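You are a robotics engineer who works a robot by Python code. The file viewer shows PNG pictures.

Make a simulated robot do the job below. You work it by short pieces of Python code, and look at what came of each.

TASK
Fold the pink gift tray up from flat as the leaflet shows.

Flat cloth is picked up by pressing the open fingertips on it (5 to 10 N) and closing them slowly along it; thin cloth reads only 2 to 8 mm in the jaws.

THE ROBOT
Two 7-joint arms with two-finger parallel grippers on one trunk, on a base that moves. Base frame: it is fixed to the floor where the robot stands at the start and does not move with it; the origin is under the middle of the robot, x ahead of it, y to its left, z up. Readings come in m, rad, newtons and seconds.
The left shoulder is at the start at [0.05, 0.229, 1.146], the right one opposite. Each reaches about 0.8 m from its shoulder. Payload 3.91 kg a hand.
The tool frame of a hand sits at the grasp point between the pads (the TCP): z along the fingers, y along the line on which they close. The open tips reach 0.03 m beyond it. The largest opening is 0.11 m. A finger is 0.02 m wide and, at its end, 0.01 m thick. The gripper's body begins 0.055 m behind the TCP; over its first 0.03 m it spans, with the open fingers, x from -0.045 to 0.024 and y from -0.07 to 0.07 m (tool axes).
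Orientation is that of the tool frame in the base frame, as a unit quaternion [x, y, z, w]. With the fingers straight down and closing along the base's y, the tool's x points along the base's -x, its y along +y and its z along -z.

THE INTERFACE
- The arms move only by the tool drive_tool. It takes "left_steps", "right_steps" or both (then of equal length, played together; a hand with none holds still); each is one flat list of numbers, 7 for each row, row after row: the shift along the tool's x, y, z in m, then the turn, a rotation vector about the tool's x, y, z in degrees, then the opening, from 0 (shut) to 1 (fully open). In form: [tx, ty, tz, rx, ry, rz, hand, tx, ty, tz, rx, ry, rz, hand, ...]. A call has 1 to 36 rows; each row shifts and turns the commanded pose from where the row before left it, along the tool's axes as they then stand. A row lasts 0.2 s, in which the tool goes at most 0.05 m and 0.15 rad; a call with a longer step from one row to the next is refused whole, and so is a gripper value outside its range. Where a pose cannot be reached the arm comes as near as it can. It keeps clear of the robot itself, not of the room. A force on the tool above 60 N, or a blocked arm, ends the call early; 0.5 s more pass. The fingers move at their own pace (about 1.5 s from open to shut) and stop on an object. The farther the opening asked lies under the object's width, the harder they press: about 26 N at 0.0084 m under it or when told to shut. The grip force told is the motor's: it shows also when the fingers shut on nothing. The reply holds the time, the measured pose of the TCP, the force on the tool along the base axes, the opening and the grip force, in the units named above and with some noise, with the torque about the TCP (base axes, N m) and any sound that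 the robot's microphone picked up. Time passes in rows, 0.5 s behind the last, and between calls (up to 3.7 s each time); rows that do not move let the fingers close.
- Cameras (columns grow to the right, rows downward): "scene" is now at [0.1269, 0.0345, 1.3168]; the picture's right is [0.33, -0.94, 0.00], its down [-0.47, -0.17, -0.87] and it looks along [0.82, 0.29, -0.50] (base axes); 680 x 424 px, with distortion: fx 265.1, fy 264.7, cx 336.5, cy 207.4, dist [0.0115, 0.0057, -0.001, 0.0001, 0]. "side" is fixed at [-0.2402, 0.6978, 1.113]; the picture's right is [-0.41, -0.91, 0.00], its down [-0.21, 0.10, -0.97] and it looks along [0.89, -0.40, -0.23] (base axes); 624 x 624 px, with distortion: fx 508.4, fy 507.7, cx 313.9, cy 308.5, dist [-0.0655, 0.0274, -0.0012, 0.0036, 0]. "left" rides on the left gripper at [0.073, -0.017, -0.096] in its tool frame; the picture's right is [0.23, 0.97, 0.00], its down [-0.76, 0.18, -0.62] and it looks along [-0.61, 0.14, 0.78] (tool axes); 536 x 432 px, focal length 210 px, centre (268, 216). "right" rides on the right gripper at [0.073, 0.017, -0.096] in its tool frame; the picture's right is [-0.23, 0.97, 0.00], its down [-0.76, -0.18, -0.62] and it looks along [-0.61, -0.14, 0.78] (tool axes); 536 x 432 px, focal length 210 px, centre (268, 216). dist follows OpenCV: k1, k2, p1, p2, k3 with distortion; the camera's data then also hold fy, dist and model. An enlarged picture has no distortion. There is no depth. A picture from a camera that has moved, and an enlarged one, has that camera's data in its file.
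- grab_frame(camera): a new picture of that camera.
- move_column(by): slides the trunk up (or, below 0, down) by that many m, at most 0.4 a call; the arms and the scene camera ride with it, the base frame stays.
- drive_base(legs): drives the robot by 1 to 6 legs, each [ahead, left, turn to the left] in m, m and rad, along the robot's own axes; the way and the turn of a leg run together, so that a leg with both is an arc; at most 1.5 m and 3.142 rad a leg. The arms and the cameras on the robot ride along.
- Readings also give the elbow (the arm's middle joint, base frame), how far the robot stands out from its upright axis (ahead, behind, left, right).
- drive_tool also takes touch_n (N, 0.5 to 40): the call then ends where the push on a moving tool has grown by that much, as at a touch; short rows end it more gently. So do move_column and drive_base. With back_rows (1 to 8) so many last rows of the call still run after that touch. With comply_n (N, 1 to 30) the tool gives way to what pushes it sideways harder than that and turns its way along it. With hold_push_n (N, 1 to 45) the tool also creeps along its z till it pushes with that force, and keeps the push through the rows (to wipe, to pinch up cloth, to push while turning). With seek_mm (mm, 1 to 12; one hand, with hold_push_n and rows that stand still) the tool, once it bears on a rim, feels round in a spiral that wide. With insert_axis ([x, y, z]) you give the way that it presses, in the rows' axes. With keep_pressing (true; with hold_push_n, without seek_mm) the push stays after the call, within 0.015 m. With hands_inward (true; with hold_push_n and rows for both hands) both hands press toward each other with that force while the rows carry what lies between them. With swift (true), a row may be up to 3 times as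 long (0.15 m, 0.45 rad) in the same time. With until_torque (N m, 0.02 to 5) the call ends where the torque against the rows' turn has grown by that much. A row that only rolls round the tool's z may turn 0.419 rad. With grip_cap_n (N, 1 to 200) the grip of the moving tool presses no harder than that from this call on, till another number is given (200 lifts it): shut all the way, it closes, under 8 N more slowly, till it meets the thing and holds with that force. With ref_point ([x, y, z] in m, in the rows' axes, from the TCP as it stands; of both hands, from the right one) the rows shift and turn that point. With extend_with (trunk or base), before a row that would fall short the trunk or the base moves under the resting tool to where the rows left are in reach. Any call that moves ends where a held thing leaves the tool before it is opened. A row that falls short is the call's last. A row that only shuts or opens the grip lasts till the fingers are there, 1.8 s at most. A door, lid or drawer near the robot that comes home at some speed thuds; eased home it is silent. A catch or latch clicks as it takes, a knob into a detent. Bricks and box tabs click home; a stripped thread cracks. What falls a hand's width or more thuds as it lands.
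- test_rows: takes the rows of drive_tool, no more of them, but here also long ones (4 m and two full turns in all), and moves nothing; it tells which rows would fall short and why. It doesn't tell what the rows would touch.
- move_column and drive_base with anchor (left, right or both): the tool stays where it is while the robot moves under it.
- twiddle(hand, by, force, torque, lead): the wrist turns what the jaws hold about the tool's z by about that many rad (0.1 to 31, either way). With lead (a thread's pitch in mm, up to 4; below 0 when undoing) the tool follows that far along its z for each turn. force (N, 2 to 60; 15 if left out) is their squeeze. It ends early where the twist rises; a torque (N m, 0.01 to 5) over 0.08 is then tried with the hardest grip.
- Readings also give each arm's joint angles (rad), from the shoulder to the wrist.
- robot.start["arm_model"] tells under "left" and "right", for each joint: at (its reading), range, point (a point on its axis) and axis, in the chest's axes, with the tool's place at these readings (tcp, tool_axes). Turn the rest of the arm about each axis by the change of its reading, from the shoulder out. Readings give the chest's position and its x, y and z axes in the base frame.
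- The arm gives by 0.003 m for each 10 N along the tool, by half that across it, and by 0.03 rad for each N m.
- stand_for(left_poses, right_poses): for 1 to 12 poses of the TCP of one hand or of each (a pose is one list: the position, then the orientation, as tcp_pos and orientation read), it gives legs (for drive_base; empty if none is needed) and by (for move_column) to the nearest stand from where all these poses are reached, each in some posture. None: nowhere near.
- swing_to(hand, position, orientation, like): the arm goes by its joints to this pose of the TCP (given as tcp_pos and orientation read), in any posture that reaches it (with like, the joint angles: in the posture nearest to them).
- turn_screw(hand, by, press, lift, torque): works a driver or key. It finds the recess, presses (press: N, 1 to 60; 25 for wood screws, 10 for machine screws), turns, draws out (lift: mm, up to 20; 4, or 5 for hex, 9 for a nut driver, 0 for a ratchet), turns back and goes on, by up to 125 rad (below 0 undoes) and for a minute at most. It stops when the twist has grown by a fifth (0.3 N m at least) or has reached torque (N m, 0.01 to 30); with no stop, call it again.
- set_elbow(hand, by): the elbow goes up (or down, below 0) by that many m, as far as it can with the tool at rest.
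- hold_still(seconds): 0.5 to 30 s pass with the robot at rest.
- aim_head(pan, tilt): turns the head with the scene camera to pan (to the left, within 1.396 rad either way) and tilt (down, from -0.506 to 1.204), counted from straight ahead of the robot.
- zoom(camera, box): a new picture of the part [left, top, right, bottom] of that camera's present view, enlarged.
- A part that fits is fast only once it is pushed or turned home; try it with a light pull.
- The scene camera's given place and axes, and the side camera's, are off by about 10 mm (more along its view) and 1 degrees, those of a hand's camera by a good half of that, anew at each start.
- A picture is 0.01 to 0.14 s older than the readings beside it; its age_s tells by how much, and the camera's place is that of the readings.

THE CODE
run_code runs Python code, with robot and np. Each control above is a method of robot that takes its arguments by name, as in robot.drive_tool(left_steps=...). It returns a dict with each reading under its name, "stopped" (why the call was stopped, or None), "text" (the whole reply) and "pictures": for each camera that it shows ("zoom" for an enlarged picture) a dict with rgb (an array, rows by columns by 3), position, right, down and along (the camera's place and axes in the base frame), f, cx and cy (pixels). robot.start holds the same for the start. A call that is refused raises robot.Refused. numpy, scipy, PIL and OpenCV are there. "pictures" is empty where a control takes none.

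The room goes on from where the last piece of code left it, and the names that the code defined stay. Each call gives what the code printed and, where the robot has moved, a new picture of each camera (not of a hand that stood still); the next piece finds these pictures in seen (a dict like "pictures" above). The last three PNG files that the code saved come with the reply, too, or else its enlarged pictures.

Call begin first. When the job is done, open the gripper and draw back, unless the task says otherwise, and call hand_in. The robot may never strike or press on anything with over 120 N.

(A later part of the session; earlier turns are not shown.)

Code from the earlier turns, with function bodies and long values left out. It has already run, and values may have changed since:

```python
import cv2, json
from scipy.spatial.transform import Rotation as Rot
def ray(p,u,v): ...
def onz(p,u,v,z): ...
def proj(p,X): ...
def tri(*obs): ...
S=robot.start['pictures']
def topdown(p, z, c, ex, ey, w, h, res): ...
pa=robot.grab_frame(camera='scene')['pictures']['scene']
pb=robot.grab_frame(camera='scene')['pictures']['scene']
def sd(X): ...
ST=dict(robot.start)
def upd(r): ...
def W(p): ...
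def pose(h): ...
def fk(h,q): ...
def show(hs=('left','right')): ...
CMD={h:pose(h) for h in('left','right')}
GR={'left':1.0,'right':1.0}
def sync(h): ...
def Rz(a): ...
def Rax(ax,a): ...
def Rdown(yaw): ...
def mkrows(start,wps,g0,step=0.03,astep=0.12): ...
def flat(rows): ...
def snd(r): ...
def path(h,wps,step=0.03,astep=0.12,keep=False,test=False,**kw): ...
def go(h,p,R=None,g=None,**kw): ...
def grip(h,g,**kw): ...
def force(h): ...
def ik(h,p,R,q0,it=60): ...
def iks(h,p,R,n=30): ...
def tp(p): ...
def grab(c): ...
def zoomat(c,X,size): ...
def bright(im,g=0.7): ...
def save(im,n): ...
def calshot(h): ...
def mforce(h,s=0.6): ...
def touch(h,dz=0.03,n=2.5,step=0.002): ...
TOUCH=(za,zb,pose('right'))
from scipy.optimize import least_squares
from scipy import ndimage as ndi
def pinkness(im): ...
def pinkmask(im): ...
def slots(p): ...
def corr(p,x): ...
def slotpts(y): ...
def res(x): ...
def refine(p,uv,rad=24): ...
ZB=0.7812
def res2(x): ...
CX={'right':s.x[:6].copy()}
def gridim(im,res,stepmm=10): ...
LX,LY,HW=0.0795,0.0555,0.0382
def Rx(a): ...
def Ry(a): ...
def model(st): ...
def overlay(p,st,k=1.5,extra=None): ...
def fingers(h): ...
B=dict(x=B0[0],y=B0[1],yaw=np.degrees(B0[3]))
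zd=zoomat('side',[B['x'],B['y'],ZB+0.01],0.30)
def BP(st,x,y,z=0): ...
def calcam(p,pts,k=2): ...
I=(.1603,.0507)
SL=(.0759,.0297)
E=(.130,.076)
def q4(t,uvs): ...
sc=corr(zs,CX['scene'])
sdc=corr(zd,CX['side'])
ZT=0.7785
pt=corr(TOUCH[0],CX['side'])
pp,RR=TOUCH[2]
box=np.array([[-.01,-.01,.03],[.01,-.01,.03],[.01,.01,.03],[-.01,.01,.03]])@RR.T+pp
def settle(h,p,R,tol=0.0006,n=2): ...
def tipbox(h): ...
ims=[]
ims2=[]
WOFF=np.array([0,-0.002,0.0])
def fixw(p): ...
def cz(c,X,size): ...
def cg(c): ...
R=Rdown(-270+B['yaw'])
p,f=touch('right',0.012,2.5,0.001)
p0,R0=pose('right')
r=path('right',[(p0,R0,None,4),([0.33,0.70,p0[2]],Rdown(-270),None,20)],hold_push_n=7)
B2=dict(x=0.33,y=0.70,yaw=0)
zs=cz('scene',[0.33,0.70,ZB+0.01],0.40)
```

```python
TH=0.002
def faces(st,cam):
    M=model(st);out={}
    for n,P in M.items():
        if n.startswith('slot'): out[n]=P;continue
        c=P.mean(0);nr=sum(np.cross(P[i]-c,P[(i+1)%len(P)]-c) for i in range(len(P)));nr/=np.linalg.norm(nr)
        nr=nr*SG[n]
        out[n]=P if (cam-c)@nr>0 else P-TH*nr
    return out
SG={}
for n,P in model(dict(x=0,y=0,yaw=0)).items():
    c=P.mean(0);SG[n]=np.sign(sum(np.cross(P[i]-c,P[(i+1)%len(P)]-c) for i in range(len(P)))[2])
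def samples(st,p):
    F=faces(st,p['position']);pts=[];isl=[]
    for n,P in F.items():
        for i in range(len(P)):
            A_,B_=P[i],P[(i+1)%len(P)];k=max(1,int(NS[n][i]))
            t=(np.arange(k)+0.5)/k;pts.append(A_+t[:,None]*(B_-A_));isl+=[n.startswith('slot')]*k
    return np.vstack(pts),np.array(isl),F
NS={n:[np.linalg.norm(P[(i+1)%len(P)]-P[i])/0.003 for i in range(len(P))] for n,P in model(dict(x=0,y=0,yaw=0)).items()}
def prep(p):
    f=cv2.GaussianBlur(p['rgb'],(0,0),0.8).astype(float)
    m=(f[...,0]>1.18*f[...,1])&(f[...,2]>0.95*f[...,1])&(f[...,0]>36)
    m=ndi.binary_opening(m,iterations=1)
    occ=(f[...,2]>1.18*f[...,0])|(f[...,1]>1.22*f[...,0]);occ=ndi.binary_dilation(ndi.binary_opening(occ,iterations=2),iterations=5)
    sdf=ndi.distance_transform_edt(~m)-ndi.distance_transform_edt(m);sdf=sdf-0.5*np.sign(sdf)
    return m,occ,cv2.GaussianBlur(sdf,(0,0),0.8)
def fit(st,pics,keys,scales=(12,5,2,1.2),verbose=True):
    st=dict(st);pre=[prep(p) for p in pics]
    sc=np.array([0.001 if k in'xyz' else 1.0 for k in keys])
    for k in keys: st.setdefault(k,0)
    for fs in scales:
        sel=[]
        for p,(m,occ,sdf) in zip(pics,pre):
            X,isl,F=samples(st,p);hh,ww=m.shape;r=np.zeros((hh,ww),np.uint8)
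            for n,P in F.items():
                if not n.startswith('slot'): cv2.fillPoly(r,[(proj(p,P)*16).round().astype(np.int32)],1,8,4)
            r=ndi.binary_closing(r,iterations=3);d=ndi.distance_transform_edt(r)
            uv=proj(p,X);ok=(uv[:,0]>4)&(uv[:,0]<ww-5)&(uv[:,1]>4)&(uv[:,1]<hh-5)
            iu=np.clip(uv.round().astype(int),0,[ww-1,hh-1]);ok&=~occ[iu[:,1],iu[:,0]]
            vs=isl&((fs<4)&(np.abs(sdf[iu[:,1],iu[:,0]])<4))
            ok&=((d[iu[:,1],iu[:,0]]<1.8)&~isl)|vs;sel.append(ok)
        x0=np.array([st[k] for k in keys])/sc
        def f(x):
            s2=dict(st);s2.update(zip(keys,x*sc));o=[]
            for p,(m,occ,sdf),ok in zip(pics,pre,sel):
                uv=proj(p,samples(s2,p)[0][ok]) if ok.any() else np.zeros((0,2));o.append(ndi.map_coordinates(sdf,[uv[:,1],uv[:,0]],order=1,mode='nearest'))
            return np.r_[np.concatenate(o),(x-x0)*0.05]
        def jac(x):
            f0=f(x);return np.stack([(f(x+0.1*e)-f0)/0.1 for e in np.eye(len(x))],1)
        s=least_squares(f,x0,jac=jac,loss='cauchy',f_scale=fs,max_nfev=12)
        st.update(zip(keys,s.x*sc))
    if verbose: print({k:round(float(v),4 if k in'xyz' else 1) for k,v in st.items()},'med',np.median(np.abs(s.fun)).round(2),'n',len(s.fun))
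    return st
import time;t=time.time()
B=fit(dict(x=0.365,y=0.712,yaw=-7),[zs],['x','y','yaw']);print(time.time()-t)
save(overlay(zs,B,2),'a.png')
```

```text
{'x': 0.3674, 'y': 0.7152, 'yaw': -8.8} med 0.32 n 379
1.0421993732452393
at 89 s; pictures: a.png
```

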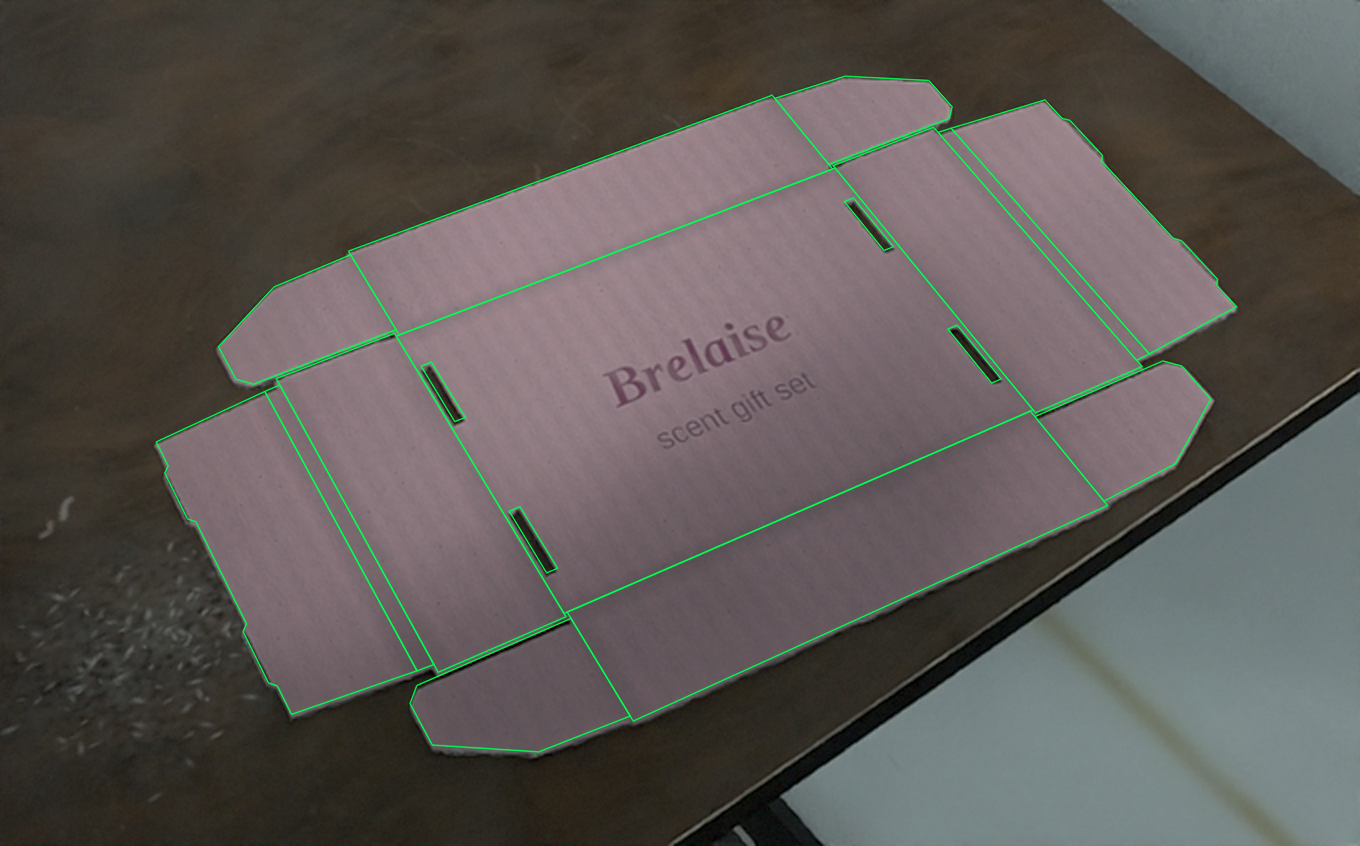

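```python
R=Rdown(-270)
go('right',[0.385,0.84,0.86],R,0.9);grip('right',0.9)
go('right',[0.385,0.84,0.816],R,keep=True);settle('right',[0.385,0.84,0.816],R)
p,f=touch('right',0.012,2.5,0.001)
p0,R0=pose('right')
r=path('right',[(p0,R,None,3),([0.377,0.815,p0[2]],R,None,8),([0.362,0.767,p0[2]],R,None,16)],hold_push_n=2.5)
show(['right'])
zd=cz('side',pose('right')[0]-[0,0.03,0.02],0.25)
go('right',pose('right')[0]+[0,0.005,0.03]);go('right',[0.40,0.80,0.95],Rdown(-240),keep=True)
zs=cz('scene',[0.35,0.665,ZB+0.01],0.40)
B=fit(dict(x=0.35,y=0.663,yaw=0),[zs],['x','y','yaw'])
save(overlay(zs,B,1.5),'a.png');save(overlay(zd,B,1.5),'b.png')
```

```text
>> right hand out of reach, approached as far as the arm can: row 2 (row 2: the arm is stretched; short by 0.008 m and 0.035 rad)
  >> right hand out of reach, approached as far as the arm can: row 1 (row 1: the arm is stretched; short by 0.011 m and 0.0 rad)
  >> right hand out of reach, approached as far as the arm can: row 1 (row 1: the arm is stretched; short by 0.02 m and 0.07 rad)
  >> right hand out of reach, approached as far as the arm can: row 1 (row 1: the arm is stretched; short by 0.019 m and 0.07 rad)
touch [0.3902 0.8094 0.886 ] F [-0.06  0.   -0.29]
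  >> right hand out of reach, approached as far as the arm can: row 6 (row 6: the arm is stretched; short by 0.001 m and 0.0 rad)
right p [0.3859 0.8097 0.882 ] z [-0.002  0.001 -1.   ] y [ 1.     0.003 -0.002] F [-1.   0.  -0.2] w 0.099 gf 0.0 elb [0.297 0.53  1.134] q [ 1.36 -0.17 -1.52  0.1  -1.68  1.37 -0.24]
t 96.5 stopped None
{'x': 0.3672, 'y': 0.7154, 'yaw': -8.8} med 0.36 n 375
at 99 s; pictures: scene, right, side, a.png, b.png
```

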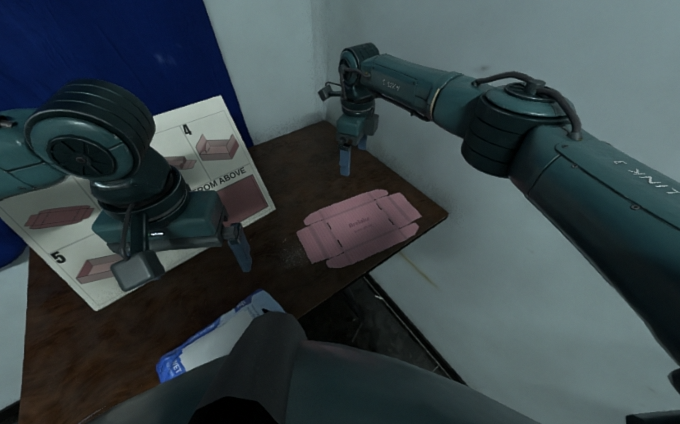

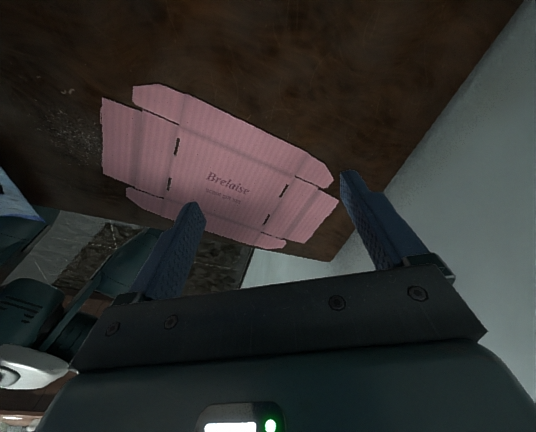

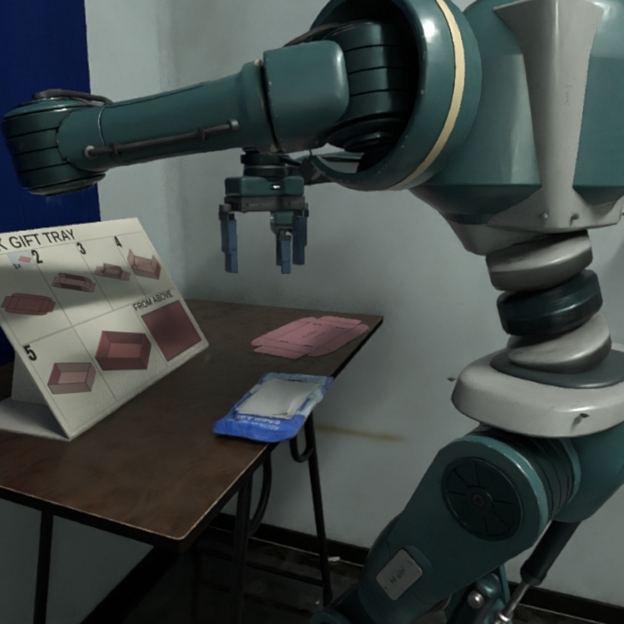

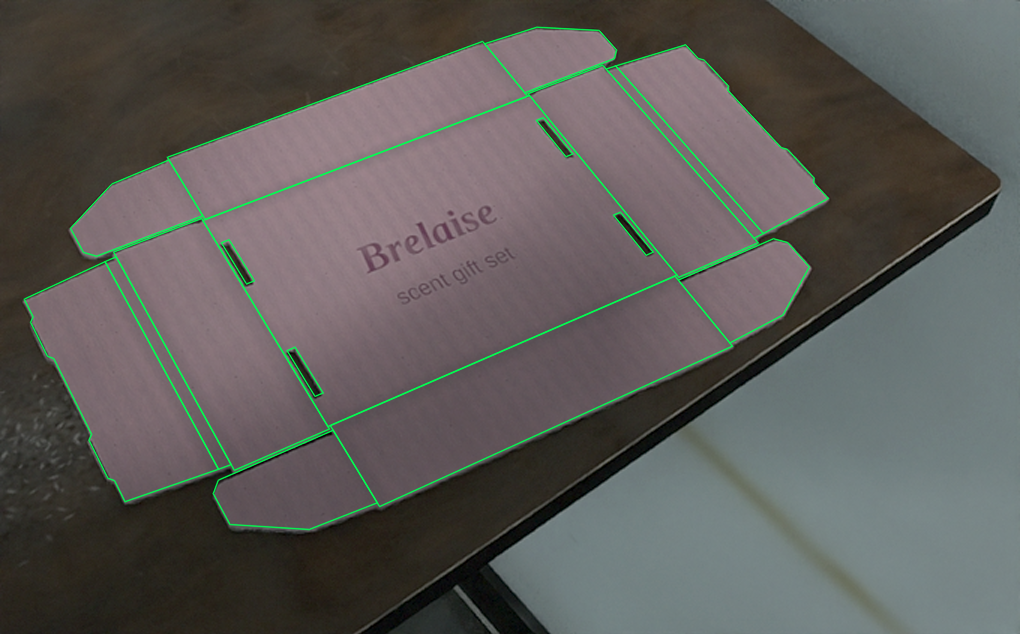

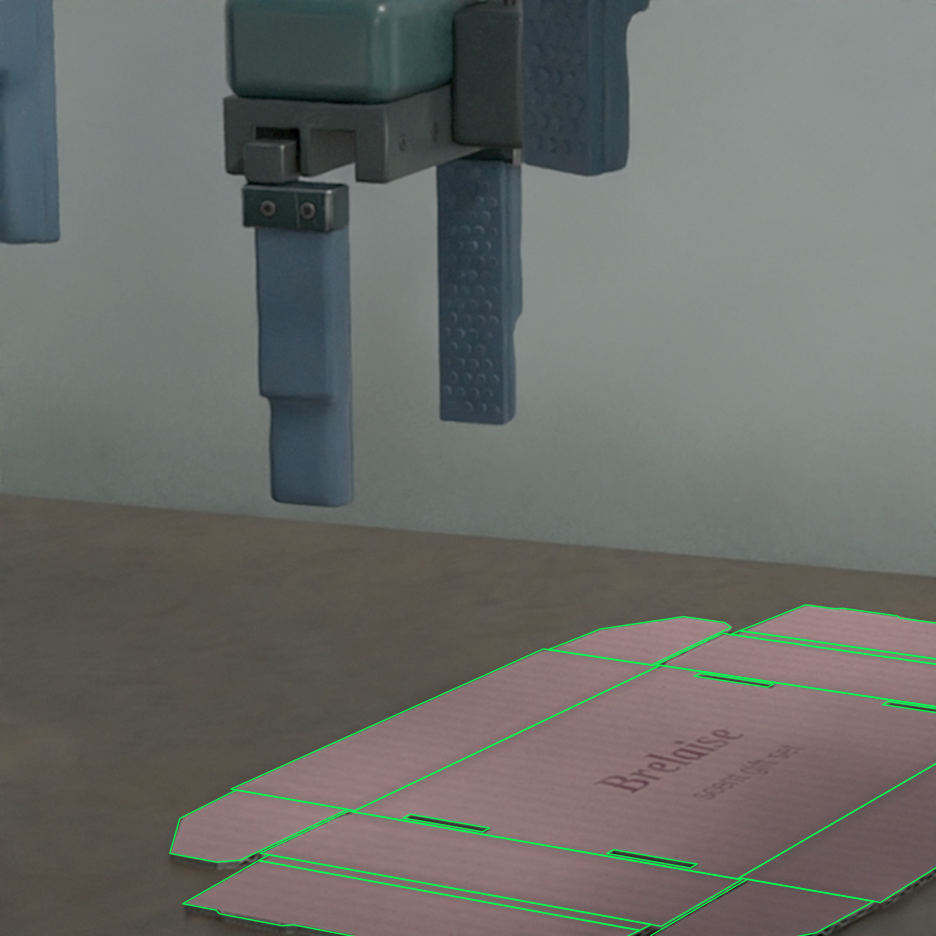

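```python
class Halt(Exception): pass
def path(h,wps,step=0.03,astep=0.12,keep=False,test=False,check=True,**kw):
    if not keep: sync(h)
    rows,end,g=mkrows(CMD[h],wps,GR[h],step,astep)
    if test:
        r=robot.test_rows(**{h+'_steps':flat(rows[:36])});print(r['text']);return r
    for i in range(0,len(rows),36):
        a={h+'_steps':flat(rows[i:i+36])}
        if check:
            t=robot.test_rows(**a)['text']
            if 'every row is in reach' not in t: print(t);raise Halt('reach')
        r=upd(robot.drive_tool(**a,**kw))
        GR[h]=rows[min(i+35,len(rows)-1)][6]
        if r['stopped']:
            print('STOP',r['stopped'][:110]);sync(h)
            if 'touch_n' not in kw: raise Halt('stop')
            return r
        snd(r)
        if 'out of reach' in r['text']: sync(h);raise Halt('short')
    CMD[h]=end
    el=sd(np.array(ST['right_elbow']))
    if el[0]>0.50: print('!! right elbow near wall',el)
    return r
go('right',[0.37,0.76,0.95],Rdown(-270))
r=upd(robot.move_column(by=-0.05));show()
R=Rdown(-270)
go('right',[0.385,0.84,0.816],R,test=True)
Rt=Rax([1,0,0],10)@R;print(Rt[:,2])
go('right',[0.385,0.835,0.816],Rt,test=True)
```

```text
left p [0.0194 0.6599 0.9687] z [-0.002  0.001 -1.   ] y [-0.869  0.495  0.002] F [-0.2  0.2  0.1] w 0.1099 gf 0.0 elb [-0.257  0.76   1.098] q [ 1.35  0.8  -1.28  2.3   1.54 -1.78  1.47]
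right p [0.3678 0.7618 0.9015] z [-0.    -0.011 -1.   ] y [ 1.    -0.002 -0.   ] F [-0.1  0.1  0. ] w 0.099 gf 0.0 elb [0.418 0.468 1.109] q [ 1.44  0.27 -1.52  1.02 -1.68  1.53  0.23]
t 101.3 stopped None
right hand would fall short: row 3, 4 (row 3: the arm is stretched; short by 0.01 m and 0.0 rad; no clear posture reaches the last pose from here; it does with the base 0.1 m ahead and 0.0 to the left; it does with the tool turned by [0.367, -0.367, 0.0] rad about the base axes; with extend_with the robot looks for a place from which the rows are in reach)
[ 0.      0.1736 -0.9848]
every row is in reach
at 101 s; pictures: scene, right, left, side
```

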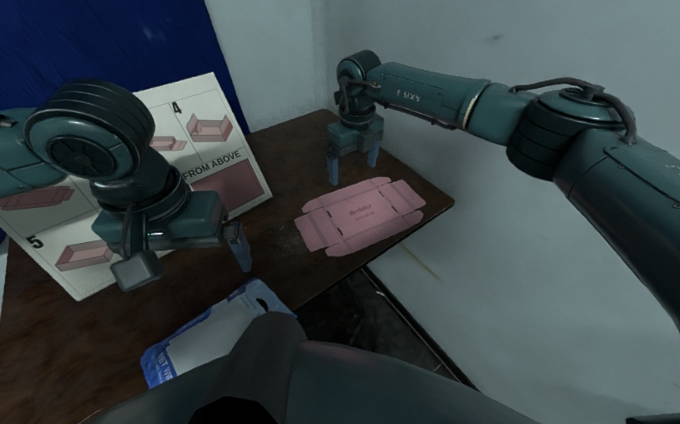

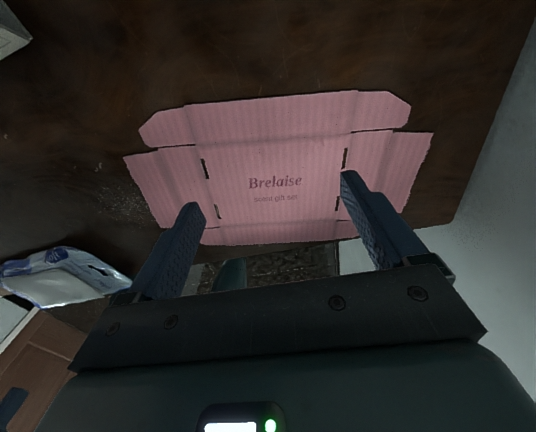

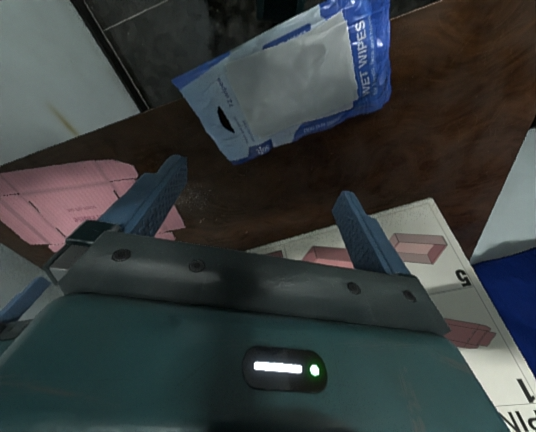

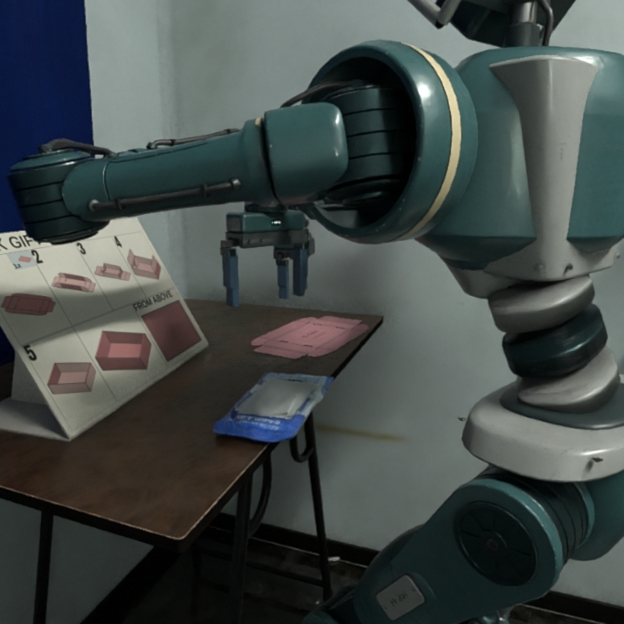

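```python
R=Rax([1,0,0],12)@Rdown(-270)
go('right',[0.383,0.828,0.85],R)
go('right',[0.383,0.828,0.818],R,keep=True);settle('right',[0.383,0.828,0.818],R)
p,f=touch('right',0.012,2.5,0.001)
p0,R0=pose('right')
assert p0[2]<0.8135
r=path('right',[(p0,R,None,3),([0.377,0.808,p0[2]],R,None,8),([0.362,0.762,p0[2]],R,None,16)],hold_push_n=2.5)
show(['right'])
zd=cz('side',pose('right')[0]-[0,0.03,0.02],0.25)
go('right',pose('right')[0]+[0,0.005,0.03]);go('right',[0.39,0.78,0.92],Rdown(-250),keep=True)
zs=cz('scene',[0.35,0.665,ZB+0.01],0.40)
B=fit(dict(x=0.35,y=0.663,yaw=0),[zs],['x','y','yaw'])
save(overlay(zs,B,1.5),'a.png');save(overlay(zd,B,1.5),'b.png')
```

```text
STOP stopped in row 10 (right hand): the force on the tool changed by as much as was asked; the commanded pose now 
touch [0.3827 0.8286 0.8116] F [-0.15 -0.06  0.16]
right p [0.3631 0.7613 0.8117] z [ 0.004  0.217 -0.976] y [ 1.    -0.008  0.002] F [1.4 2.9 4.1] w 0.0989 gf 0.0 elb [0.436 0.436 1.061] q [ 1.28  0.38 -1.57  1.18 -1.86  1.17  0.35]
t 112.8 stopped None
{'x': 0.3686, 'y': 0.6641, 'yaw': -0.5} med 0.33 n 333
at 115 s; pictures: scene, right, side, a.png, b.png
```

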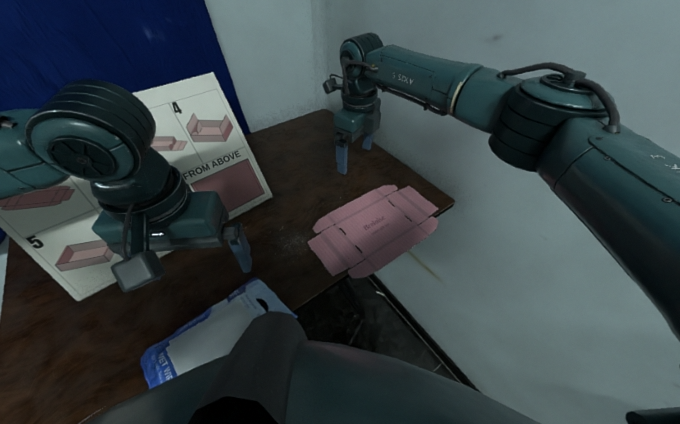

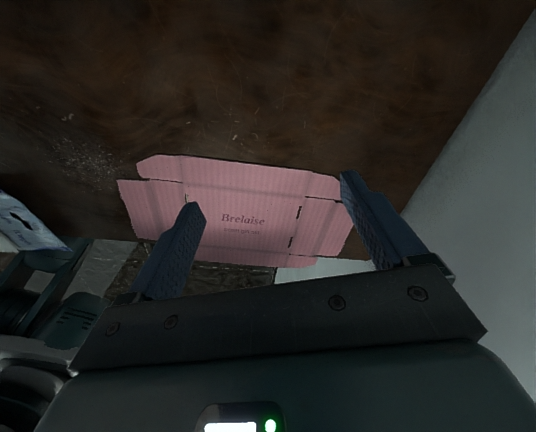

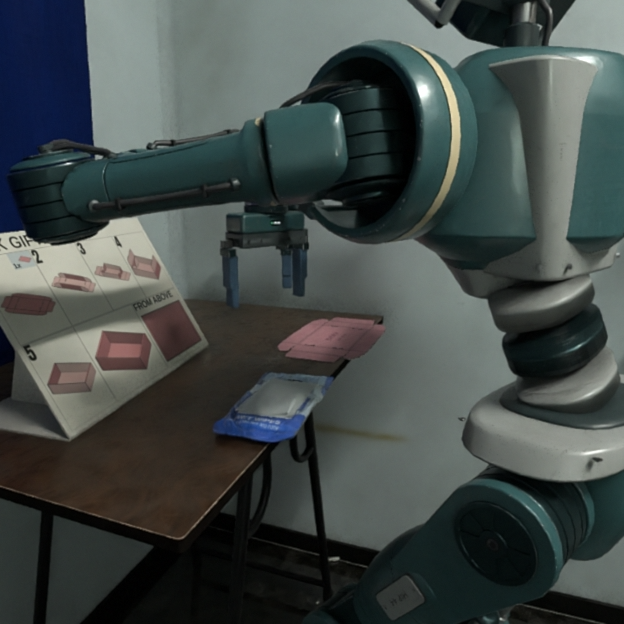

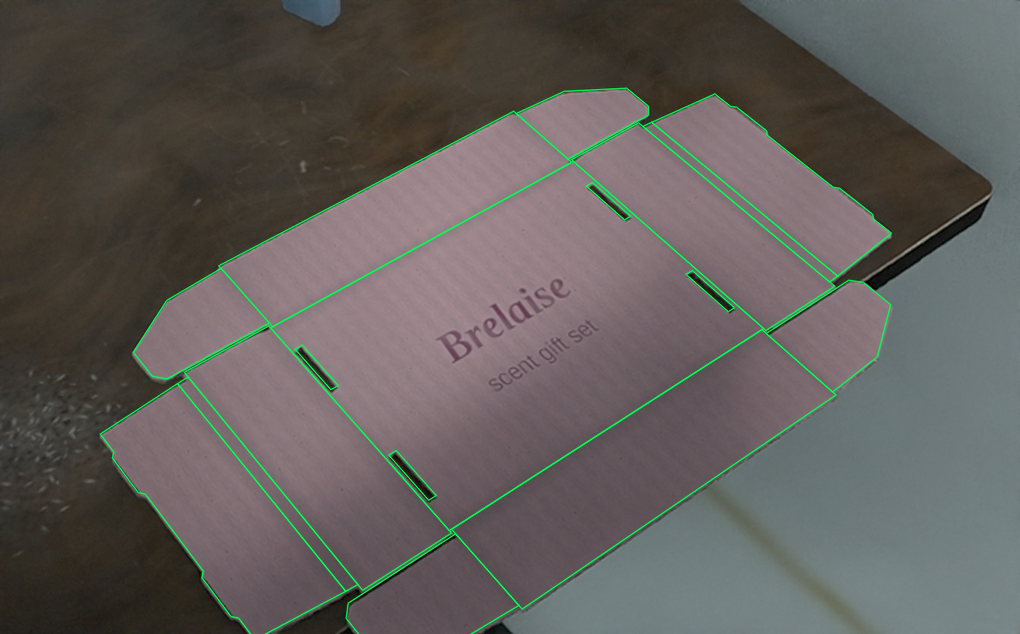

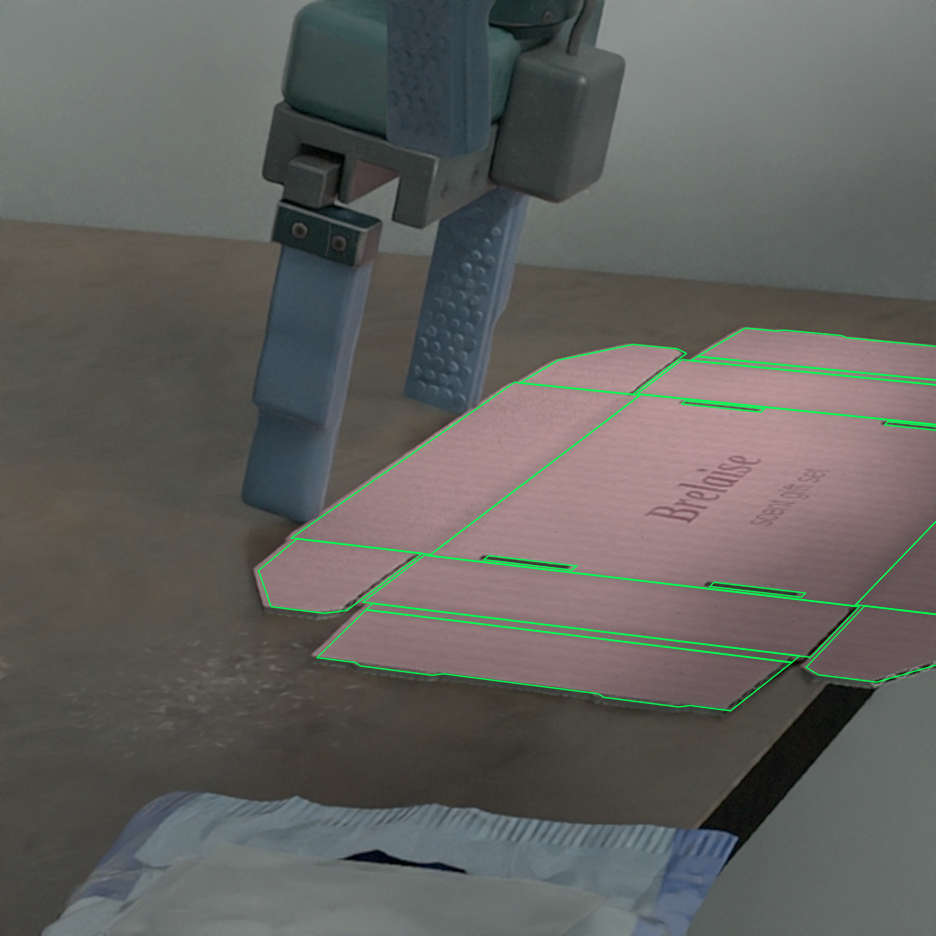

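```python
from scipy.spatial import cKDTree
def boxpts(lo,hi,st=0.005):
    ax=[np.linspace(l,h,max(2,int((h-l)/st)+1)) for l,h in zip(lo,hi)]
    G=np.stack(np.meshgrid(*ax,indexing='ij'),-1).reshape(-1,3)
    return G[(np.isclose(G,lo)|np.isclose(G,hi)).any(1)]
def handpts(h,w,part='all'):
    sg=1 if h=='right' else -1;F=[]
    for s_ in(-1,1):
        F+=[boxpts([-.01,w/2,.003],[.01,w/2+.01,.03],.003)*[1,s_,1],boxpts([-.0115,w/2,-.055],[.0115,w/2+.015,.003],.004)*[1,s_,1]]
    if part=='fingers':return np.vstack(F)
    Bd=[boxpts([-.025,-.07,-.12],[.025,.07,-.055],.008),boxpts([-.047,-.025,-.125],[-.02,.025,-.06],.008),boxpts([-.04,-.04,-.235],[.04,.04,-.12],.012),boxpts([.045,-.025+sg*.017,-.145],[.105,.025+sg*.017,-.083],.008)]
    return np.vstack(Bd if part=='body' else F+Bd)
def hp(h,p,R,w,part='all'): return handpts(h,w,part)@R.T+np.array(p)
def clear(L,Rr):
    a_=hp('left',*L);b_=hp('right',*Rr);d,i=cKDTree(a_).query(b_);k=d.argmin();return round(d[k],3),b_[k].round(3),round(max(a_[:,0].max(),b_[:,0].max()),3)
def Rtilt(az,t,yaw):
    # body leans toward azimuth az by t degrees; camera side toward yaw (before leaning)
    d=np.array([np.cos(np.radians(az)),np.sin(np.radians(az)),0]);return Rax(np.cross([0,0,1],d),t)@Rdown(yaw)
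def tcp_for(pt,R,loc): return np.array(pt)-R@np.array(loc)
def with_stand(s_,d_,hd,z=None):
    c=W([s_,d_,ST['chest position'][2] if z is None else z]);a_=np.radians(45.9+hd)
    return {'chest position':list(c),'chest axes':Rz(np.degrees(a_)).T.tolist()}
RH=Rtilt(125,25,125); pH=tcp_for(BP(B,0,0.015),RH,[0.01,0,0.03])
RW=Rtilt(-90,45,90)
def cornerN(th,r=0.027):
    t=np.radians(th);return BP(B,0,-LY-r*np.cos(t)-0.0025*np.sin(t),r*np.sin(t)-0.0025*np.cos(t))
print(clear((pH,RH,0.04),(tcp_for(cornerN(125),RW,[.01,0,.03]),RW,0)))
bak=dict(ST)
for stand in[(-0.01,0.305,-30),(0.02,0.30,-45),(0.03,0.28,-50)]:
    ST.update(with_stand(*stand));print(stand)
    for n,h,p,R in[('hold','left',pH,RH),('start','right',tcp_for(BP(B,0,-0.11,-0.022),RW,[.01,0,.03]),RW),('end','right',tcp_for(cornerN(125),RW,[.01,0,.03]),RW)]:
        o=sorted(iks(h,p,R,14),key=lambda t:-t[2])
        for q,e,m in o[:3]: print('  ',n,q.round(2),e.round(2),round(m,2))
ST.update(bak)
```

```text
(np.float64(0.029), array([0.358, 0.622, 0.805]), np.float64(0.438))
(-0.01, 0.305, -30)
   hold [ 1.21 -0.27 -1.39  0.51  1.6  -1.27 -1.33] [0.04 0.65 1.04] 0.13
   start [-0.29 -0.07  0.24  2.16 -2.6   1.28 -0.78] [0.16 0.18 0.84] 0.26
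   start [-0.18 -0.37  0.45  2.16 -2.7   1.43 -1.07] [0.11 0.26 0.85] 0.03
   start [-0.18 -0.37  0.45  2.16 -2.7   1.43 -1.07] [0.11 0.26 0.85] 0.03
   end [ 1.52  1.   -2.24  2.12  0.13 -0.61 -1.67] [0.52 0.26 1.12] 0.33
   end [-0.07 -0.01  0.08  2.12 -2.72  1.37 -0.54] [0.21 0.23 0.83] 0.14
   end [ 0.91  1.1  -1.51  2.12 -2.76  0.69  0.95] [0.51 0.21 1.05] 0.1
(0.02, 0.3, -45)
   hold [ 1.15  0.36 -1.41  1.24  1.55 -1.19 -0.97] [0.02 0.75 1.03] 0.76
   hold [ 1.03  0.33 -1.2   1.24  1.39 -1.31 -0.98] [0.02 0.74 1.  ] 0.7
   hold [ 0.62 -0.37  0.11  1.23  0.07 -1.88 -1.59] [0.1  0.55 0.92] 0.03
   start [-0.17 -0.11 -0.09  2.03 -2.74  1.28 -0.75] [0.17 0.18 0.84] 0.12
   start [ 0.8   0.86 -1.53  2.03 -2.82  0.67  0.79] [0.48 0.13 0.99] 0.04
   start [-0.17 -0.33  0.05  2.03 -2.82  1.36 -0.97] [0.13 0.22 0.85] 0.04
   end [ 1.27  0.66 -1.88  1.95  0.43 -0.67 -2.08] [0.51 0.22 1.06] 0.57
   end [ 0.99  0.69 -1.54  1.95 -2.63  0.77  0.75] [0.5  0.19 1.01] 0.24
   end [ 1.32  0.65 -1.93  1.95 -2.73  0.65  1.12] [0.51 0.23 1.07] 0.13
(0.03, 0.28, -50)
   hold [ 1.13  0.53 -1.39  1.34  1.57 -1.17 -0.96] [0.02 0.76 1.03] 0.84
   hold [ 0.97  0.49 -1.12  1.34  1.39 -1.32 -0.97] [0.02 0.74 0.99] 0.69
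   hold [ 0.87  0.43 -0.94  1.34 -1.88  1.43  2.14] [0.02 0.72 0.97] 0.58
   start [ 0.82  0.68 -1.51  1.93  0.41 -0.71 -2.47] [0.47 0.12 0.97] 0.53
   start [ 0.85  0.68 -1.55  1.93 -2.74  0.7   0.7 ] [0.48 0.12 0.98] 0.12
   start [-0.1  -0.17 -0.2   1.93 -2.81  1.27 -0.74] [0.17 0.17 0.84] 0.05
   end [ 1.27  0.49 -1.85  1.82  0.52 -0.66 -2.16] [0.5  0.21 1.06] 0.69
   end [ 1.03  0.52 -1.56  1.82 -2.57  0.77  0.69] [0.49 0.19 1.  ] 0.29
   end [ 0.28  0.11 -0.6   1.82 -2.72  1.21 -0.19] [0.31 0.18 0.85] 0.14
at 115 s; pictures: none, as the robot has not moved
```

```python
c=lambda p,n:fixw(corr(tp(p),CX[n]))
s0=c(S['scene'],'scene');sd0=c(S['side'],'side');pa2=c(pa,'scene');pb2=c(pb,'scene')
print('stain',tri((s0,412,334),(sd0,405,439),(pa2,243,191),(pb2,478,190)))
print('skirt',[onz(sd0,*uv,0) for uv in[(300,570),(460,612)]])
print('leg FR foot',onz(sd0,328,612,0))
z=robot.zoom(camera='side',box=[150,380,394,624])['pictures']['zoom']
save(bright(z['rgb'],0.45),'a.png')
z=robot.zoom(camera='side',box=[380,380,624,624])['pictures']['zoom']
save(bright(z['rgb'],0.55),'b.png')
save(bright(cv2.resize(S['scene']['rgb'][250:,130:450],None,fx=3,fy=3),0.4),'c.png')
print('leg FL',tri((s0,207,420),(sd0,238,600)),tri((s0,213,350),(sd0,245,480)))
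```

```text
stain (array([0.5991, 0.5345, 0.4383]), [0.0009, 0.0015, 0.0026, 0.0018])
skirt [array([0.5052, 0.8064, 0.    ]), array([0.5067, 0.3471, 0.    ])]
leg FR foot [0.387  0.6796 0.    ]
leg FL (array([-0.0818,  0.637 ,  0.4469]), [0.0464, 0.0464]) (array([-0.0218,  0.6702,  0.6364]), [0.0225, 0.0225])
at 115 s; pictures: a.png, b.png, c.png
```

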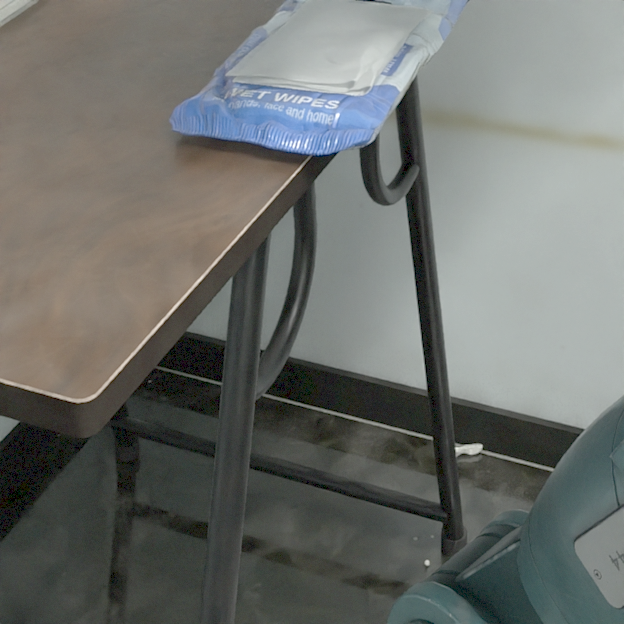

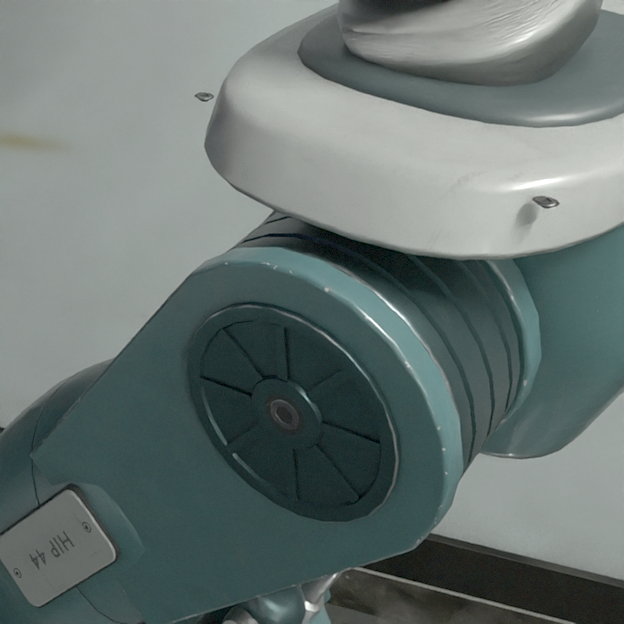

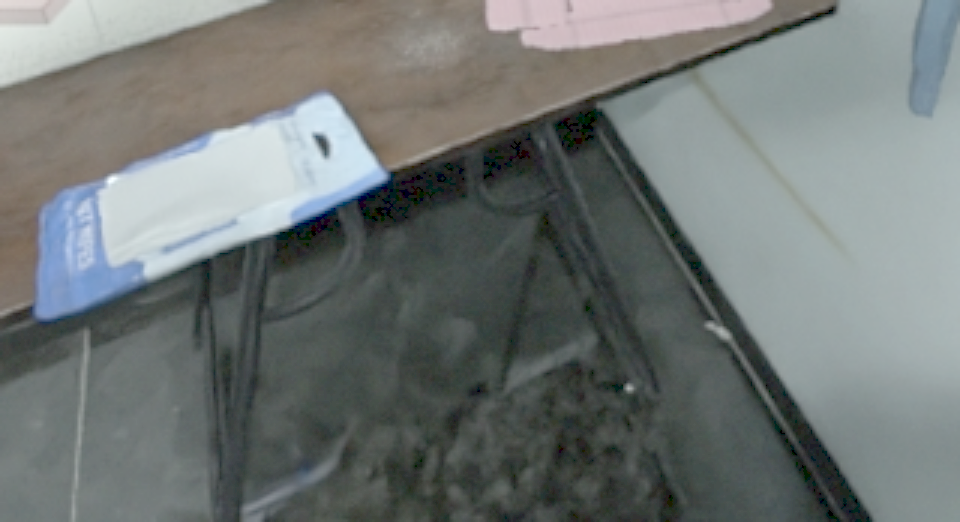

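```python
go('right',[0.28,0.64,0.94],Rdown(-250),0.0);show(['right'])
r=upd(robot.drive_base(legs=[[0,0,np.radians(-20)]]));print(r['stopped'],ST['robot x, y, heading'],sd(np.array(ST['chest position'])))
r=upd(robot.aim_head(pan=0.05,tilt=0.8));show()
for n,h,p,R in[('hold','left',pH,RH),('start','right',tcp_for(BP(B,0,-0.11,-0.022),RW,[.01,0,.03]),RW),('end','right',tcp_for(cornerN(125),RW,[.01,0,.03]),RW)]:
    o=sorted(iks(h,p,R,14),key=lambda t:-t[2])
    for q,e,m in o[:3]: print('  ',n,q.round(2),e.round(2),round(m,2))
```

```text
right p [0.2785 0.6384 0.941 ] z [ 0.005 -0.003 -1.   ] y [0.938 0.347 0.004] F [-0.4 -0.1  0.6] w 0.0 gf 19.4 elb [0.471 0.408 1.119] q [ 1.48  0.53 -1.51  1.81 -1.64  1.61  0.41]
t 116.8 stopped None
None [0.2063, 0.2266, -0.059] [-0.0119  0.3056  1.1451]
left p [0.1375 0.628  0.9687] z [-0.003  0.003 -1.   ] y [-0.647  0.762  0.004] F [-0.1  0.5  0.7] w 0.1099 gf 0.0 elb [-0.09   0.816  1.099] q [ 1.35  0.8  -1.28  2.3   1.54 -1.77  1.47]
right p [0.3758 0.5219 0.9396] z [ 0.002 -0.005 -1.   ] y [1.    0.002 0.002] F [ 0.9  0.1 -0.5] w 0.0 gf 19.7 elb [0.478 0.239 1.124] q [ 1.48  0.53 -1.51  1.81 -1.64  1.61  0.41]
t 119.4 stopped None
   hold [ 1.16  0.37 -1.39  1.19  1.56 -1.18 -0.95] [0.02 0.76 1.03] 0.77
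   hold [ 1.07  0.34 -1.23  1.19  1.43 -1.26 -0.96] [0.02 0.75 1.01] 0.74
   hold [ 0.67 -0.37  0.18  1.19  0.03 -1.85 -1.58] [0.1  0.56 0.93] 0.03
   start [ 0.88  0.82 -1.55  1.93 -2.64  0.58  0.62] [0.45 0.12 1.  ] 0.22
   start [-0.06 -0.07 -0.1   1.93 -2.68  1.31 -0.78] [0.16 0.18 0.84] 0.19
   start [-0.06 -0.17 -0.03  1.93 -2.72  1.35 -0.87] [0.14 0.21 0.84] 0.14
   end [ 1.02  0.65 -1.52  1.84 -2.47  0.7   0.57] [0.46 0.18 1.01] 0.39
   end [ 0.25  0.18 -0.48  1.84 -2.62  1.22 -0.3 ] [0.28 0.19 0.85] 0.25
   end [ 0.13 -0.22 -0.14  1.84 -2.83  1.4  -0.71] [0.17 0.26 0.85] 0.03
at 119 s; pictures: scene, right, left, side
```

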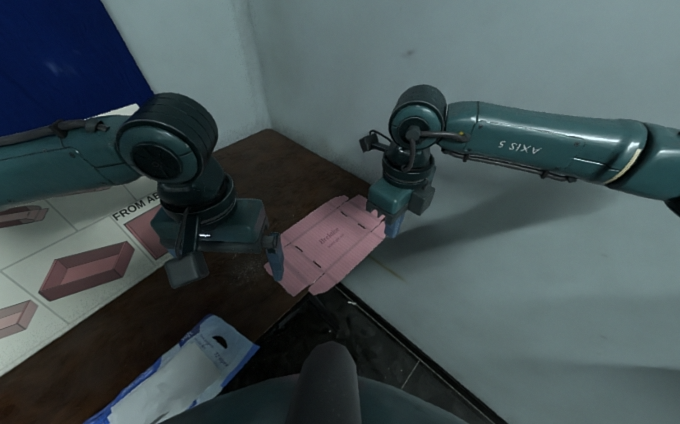

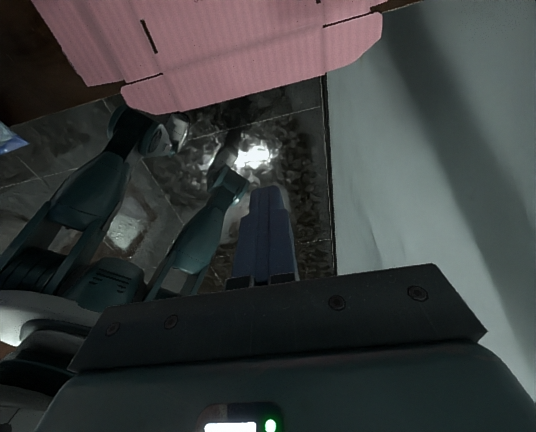

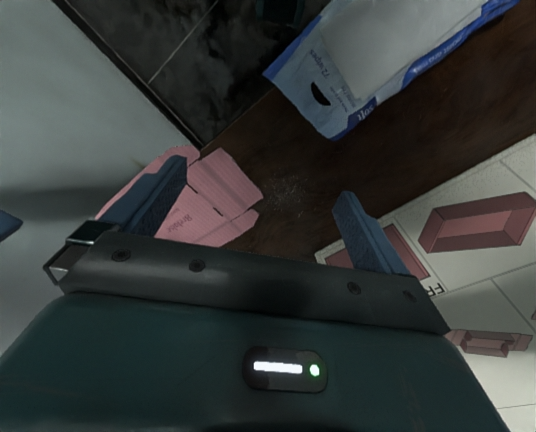

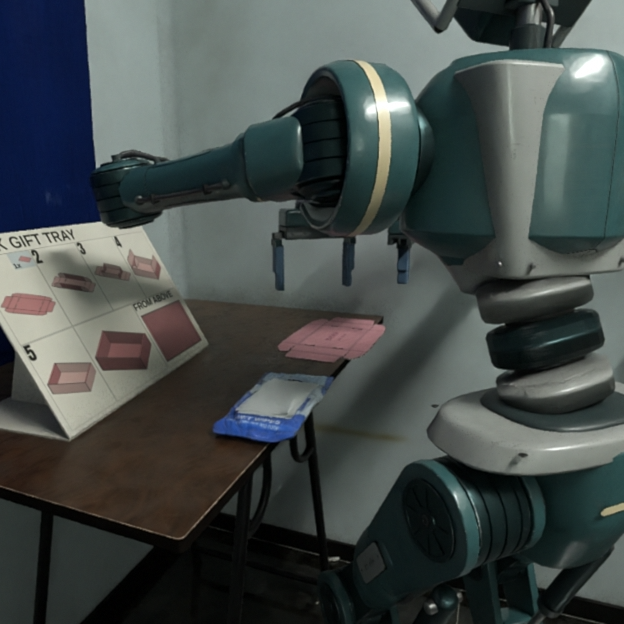

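```python
zs=cz('scene',[B['x'],B['y'],ZB+0.01],0.40)
B=fit(B,[zs],['x','y','yaw'])
pH=tcp_for(BP(B,0,0.015),RH,[0.01,0,0.03])
go('right',tcp_for(BP(B,0,-0.14,0.06),RW,[.01,0,.03]),RW)
go('left',[0.22,0.69,0.95],Rtilt(150,12,175),0.36);LC=[grab('left')]
go('left',pH+[-0.02,0.02,0.10],RH,keep=True);upd(robot.hold_still(seconds=0.5));LC.append(zoomat('left',BP(B,0,0),0.5))
go('left',pH+[0,0,0.012],RH,keep=True)
show()
save(np.hstack([overlay(fixw(p),B,1.5) for p in LC]),'a.png')
```

```text
{'x': 0.3681, 'y': 0.664, 'yaw': -0.6} med 0.42 n 207
left p [0.3671 0.6838 0.8254] z [ 0.243 -0.347 -0.906] y [0.821 0.571 0.001] F [-0.4 -0.3  0.4] w 0.0394 gf 0.2 elb [0.023 0.758 1.018] q [ 1.12  0.37 -1.29  1.22  1.49 -1.25 -0.94]
right p [0.3657 0.4939 0.8562] z [-0.002  0.708 -0.707] y [ 1.    -0.001 -0.004] F [-0.3  0.6 -1.2] w 0.0 gf 19.8 elb [0.459 0.08  1.043] q [ 0.99  0.99 -1.5   2.2  -2.48  0.72  0.59]
t 126.9 stopped None
at 127 s; pictures: scene, right, left, side, a.png
```

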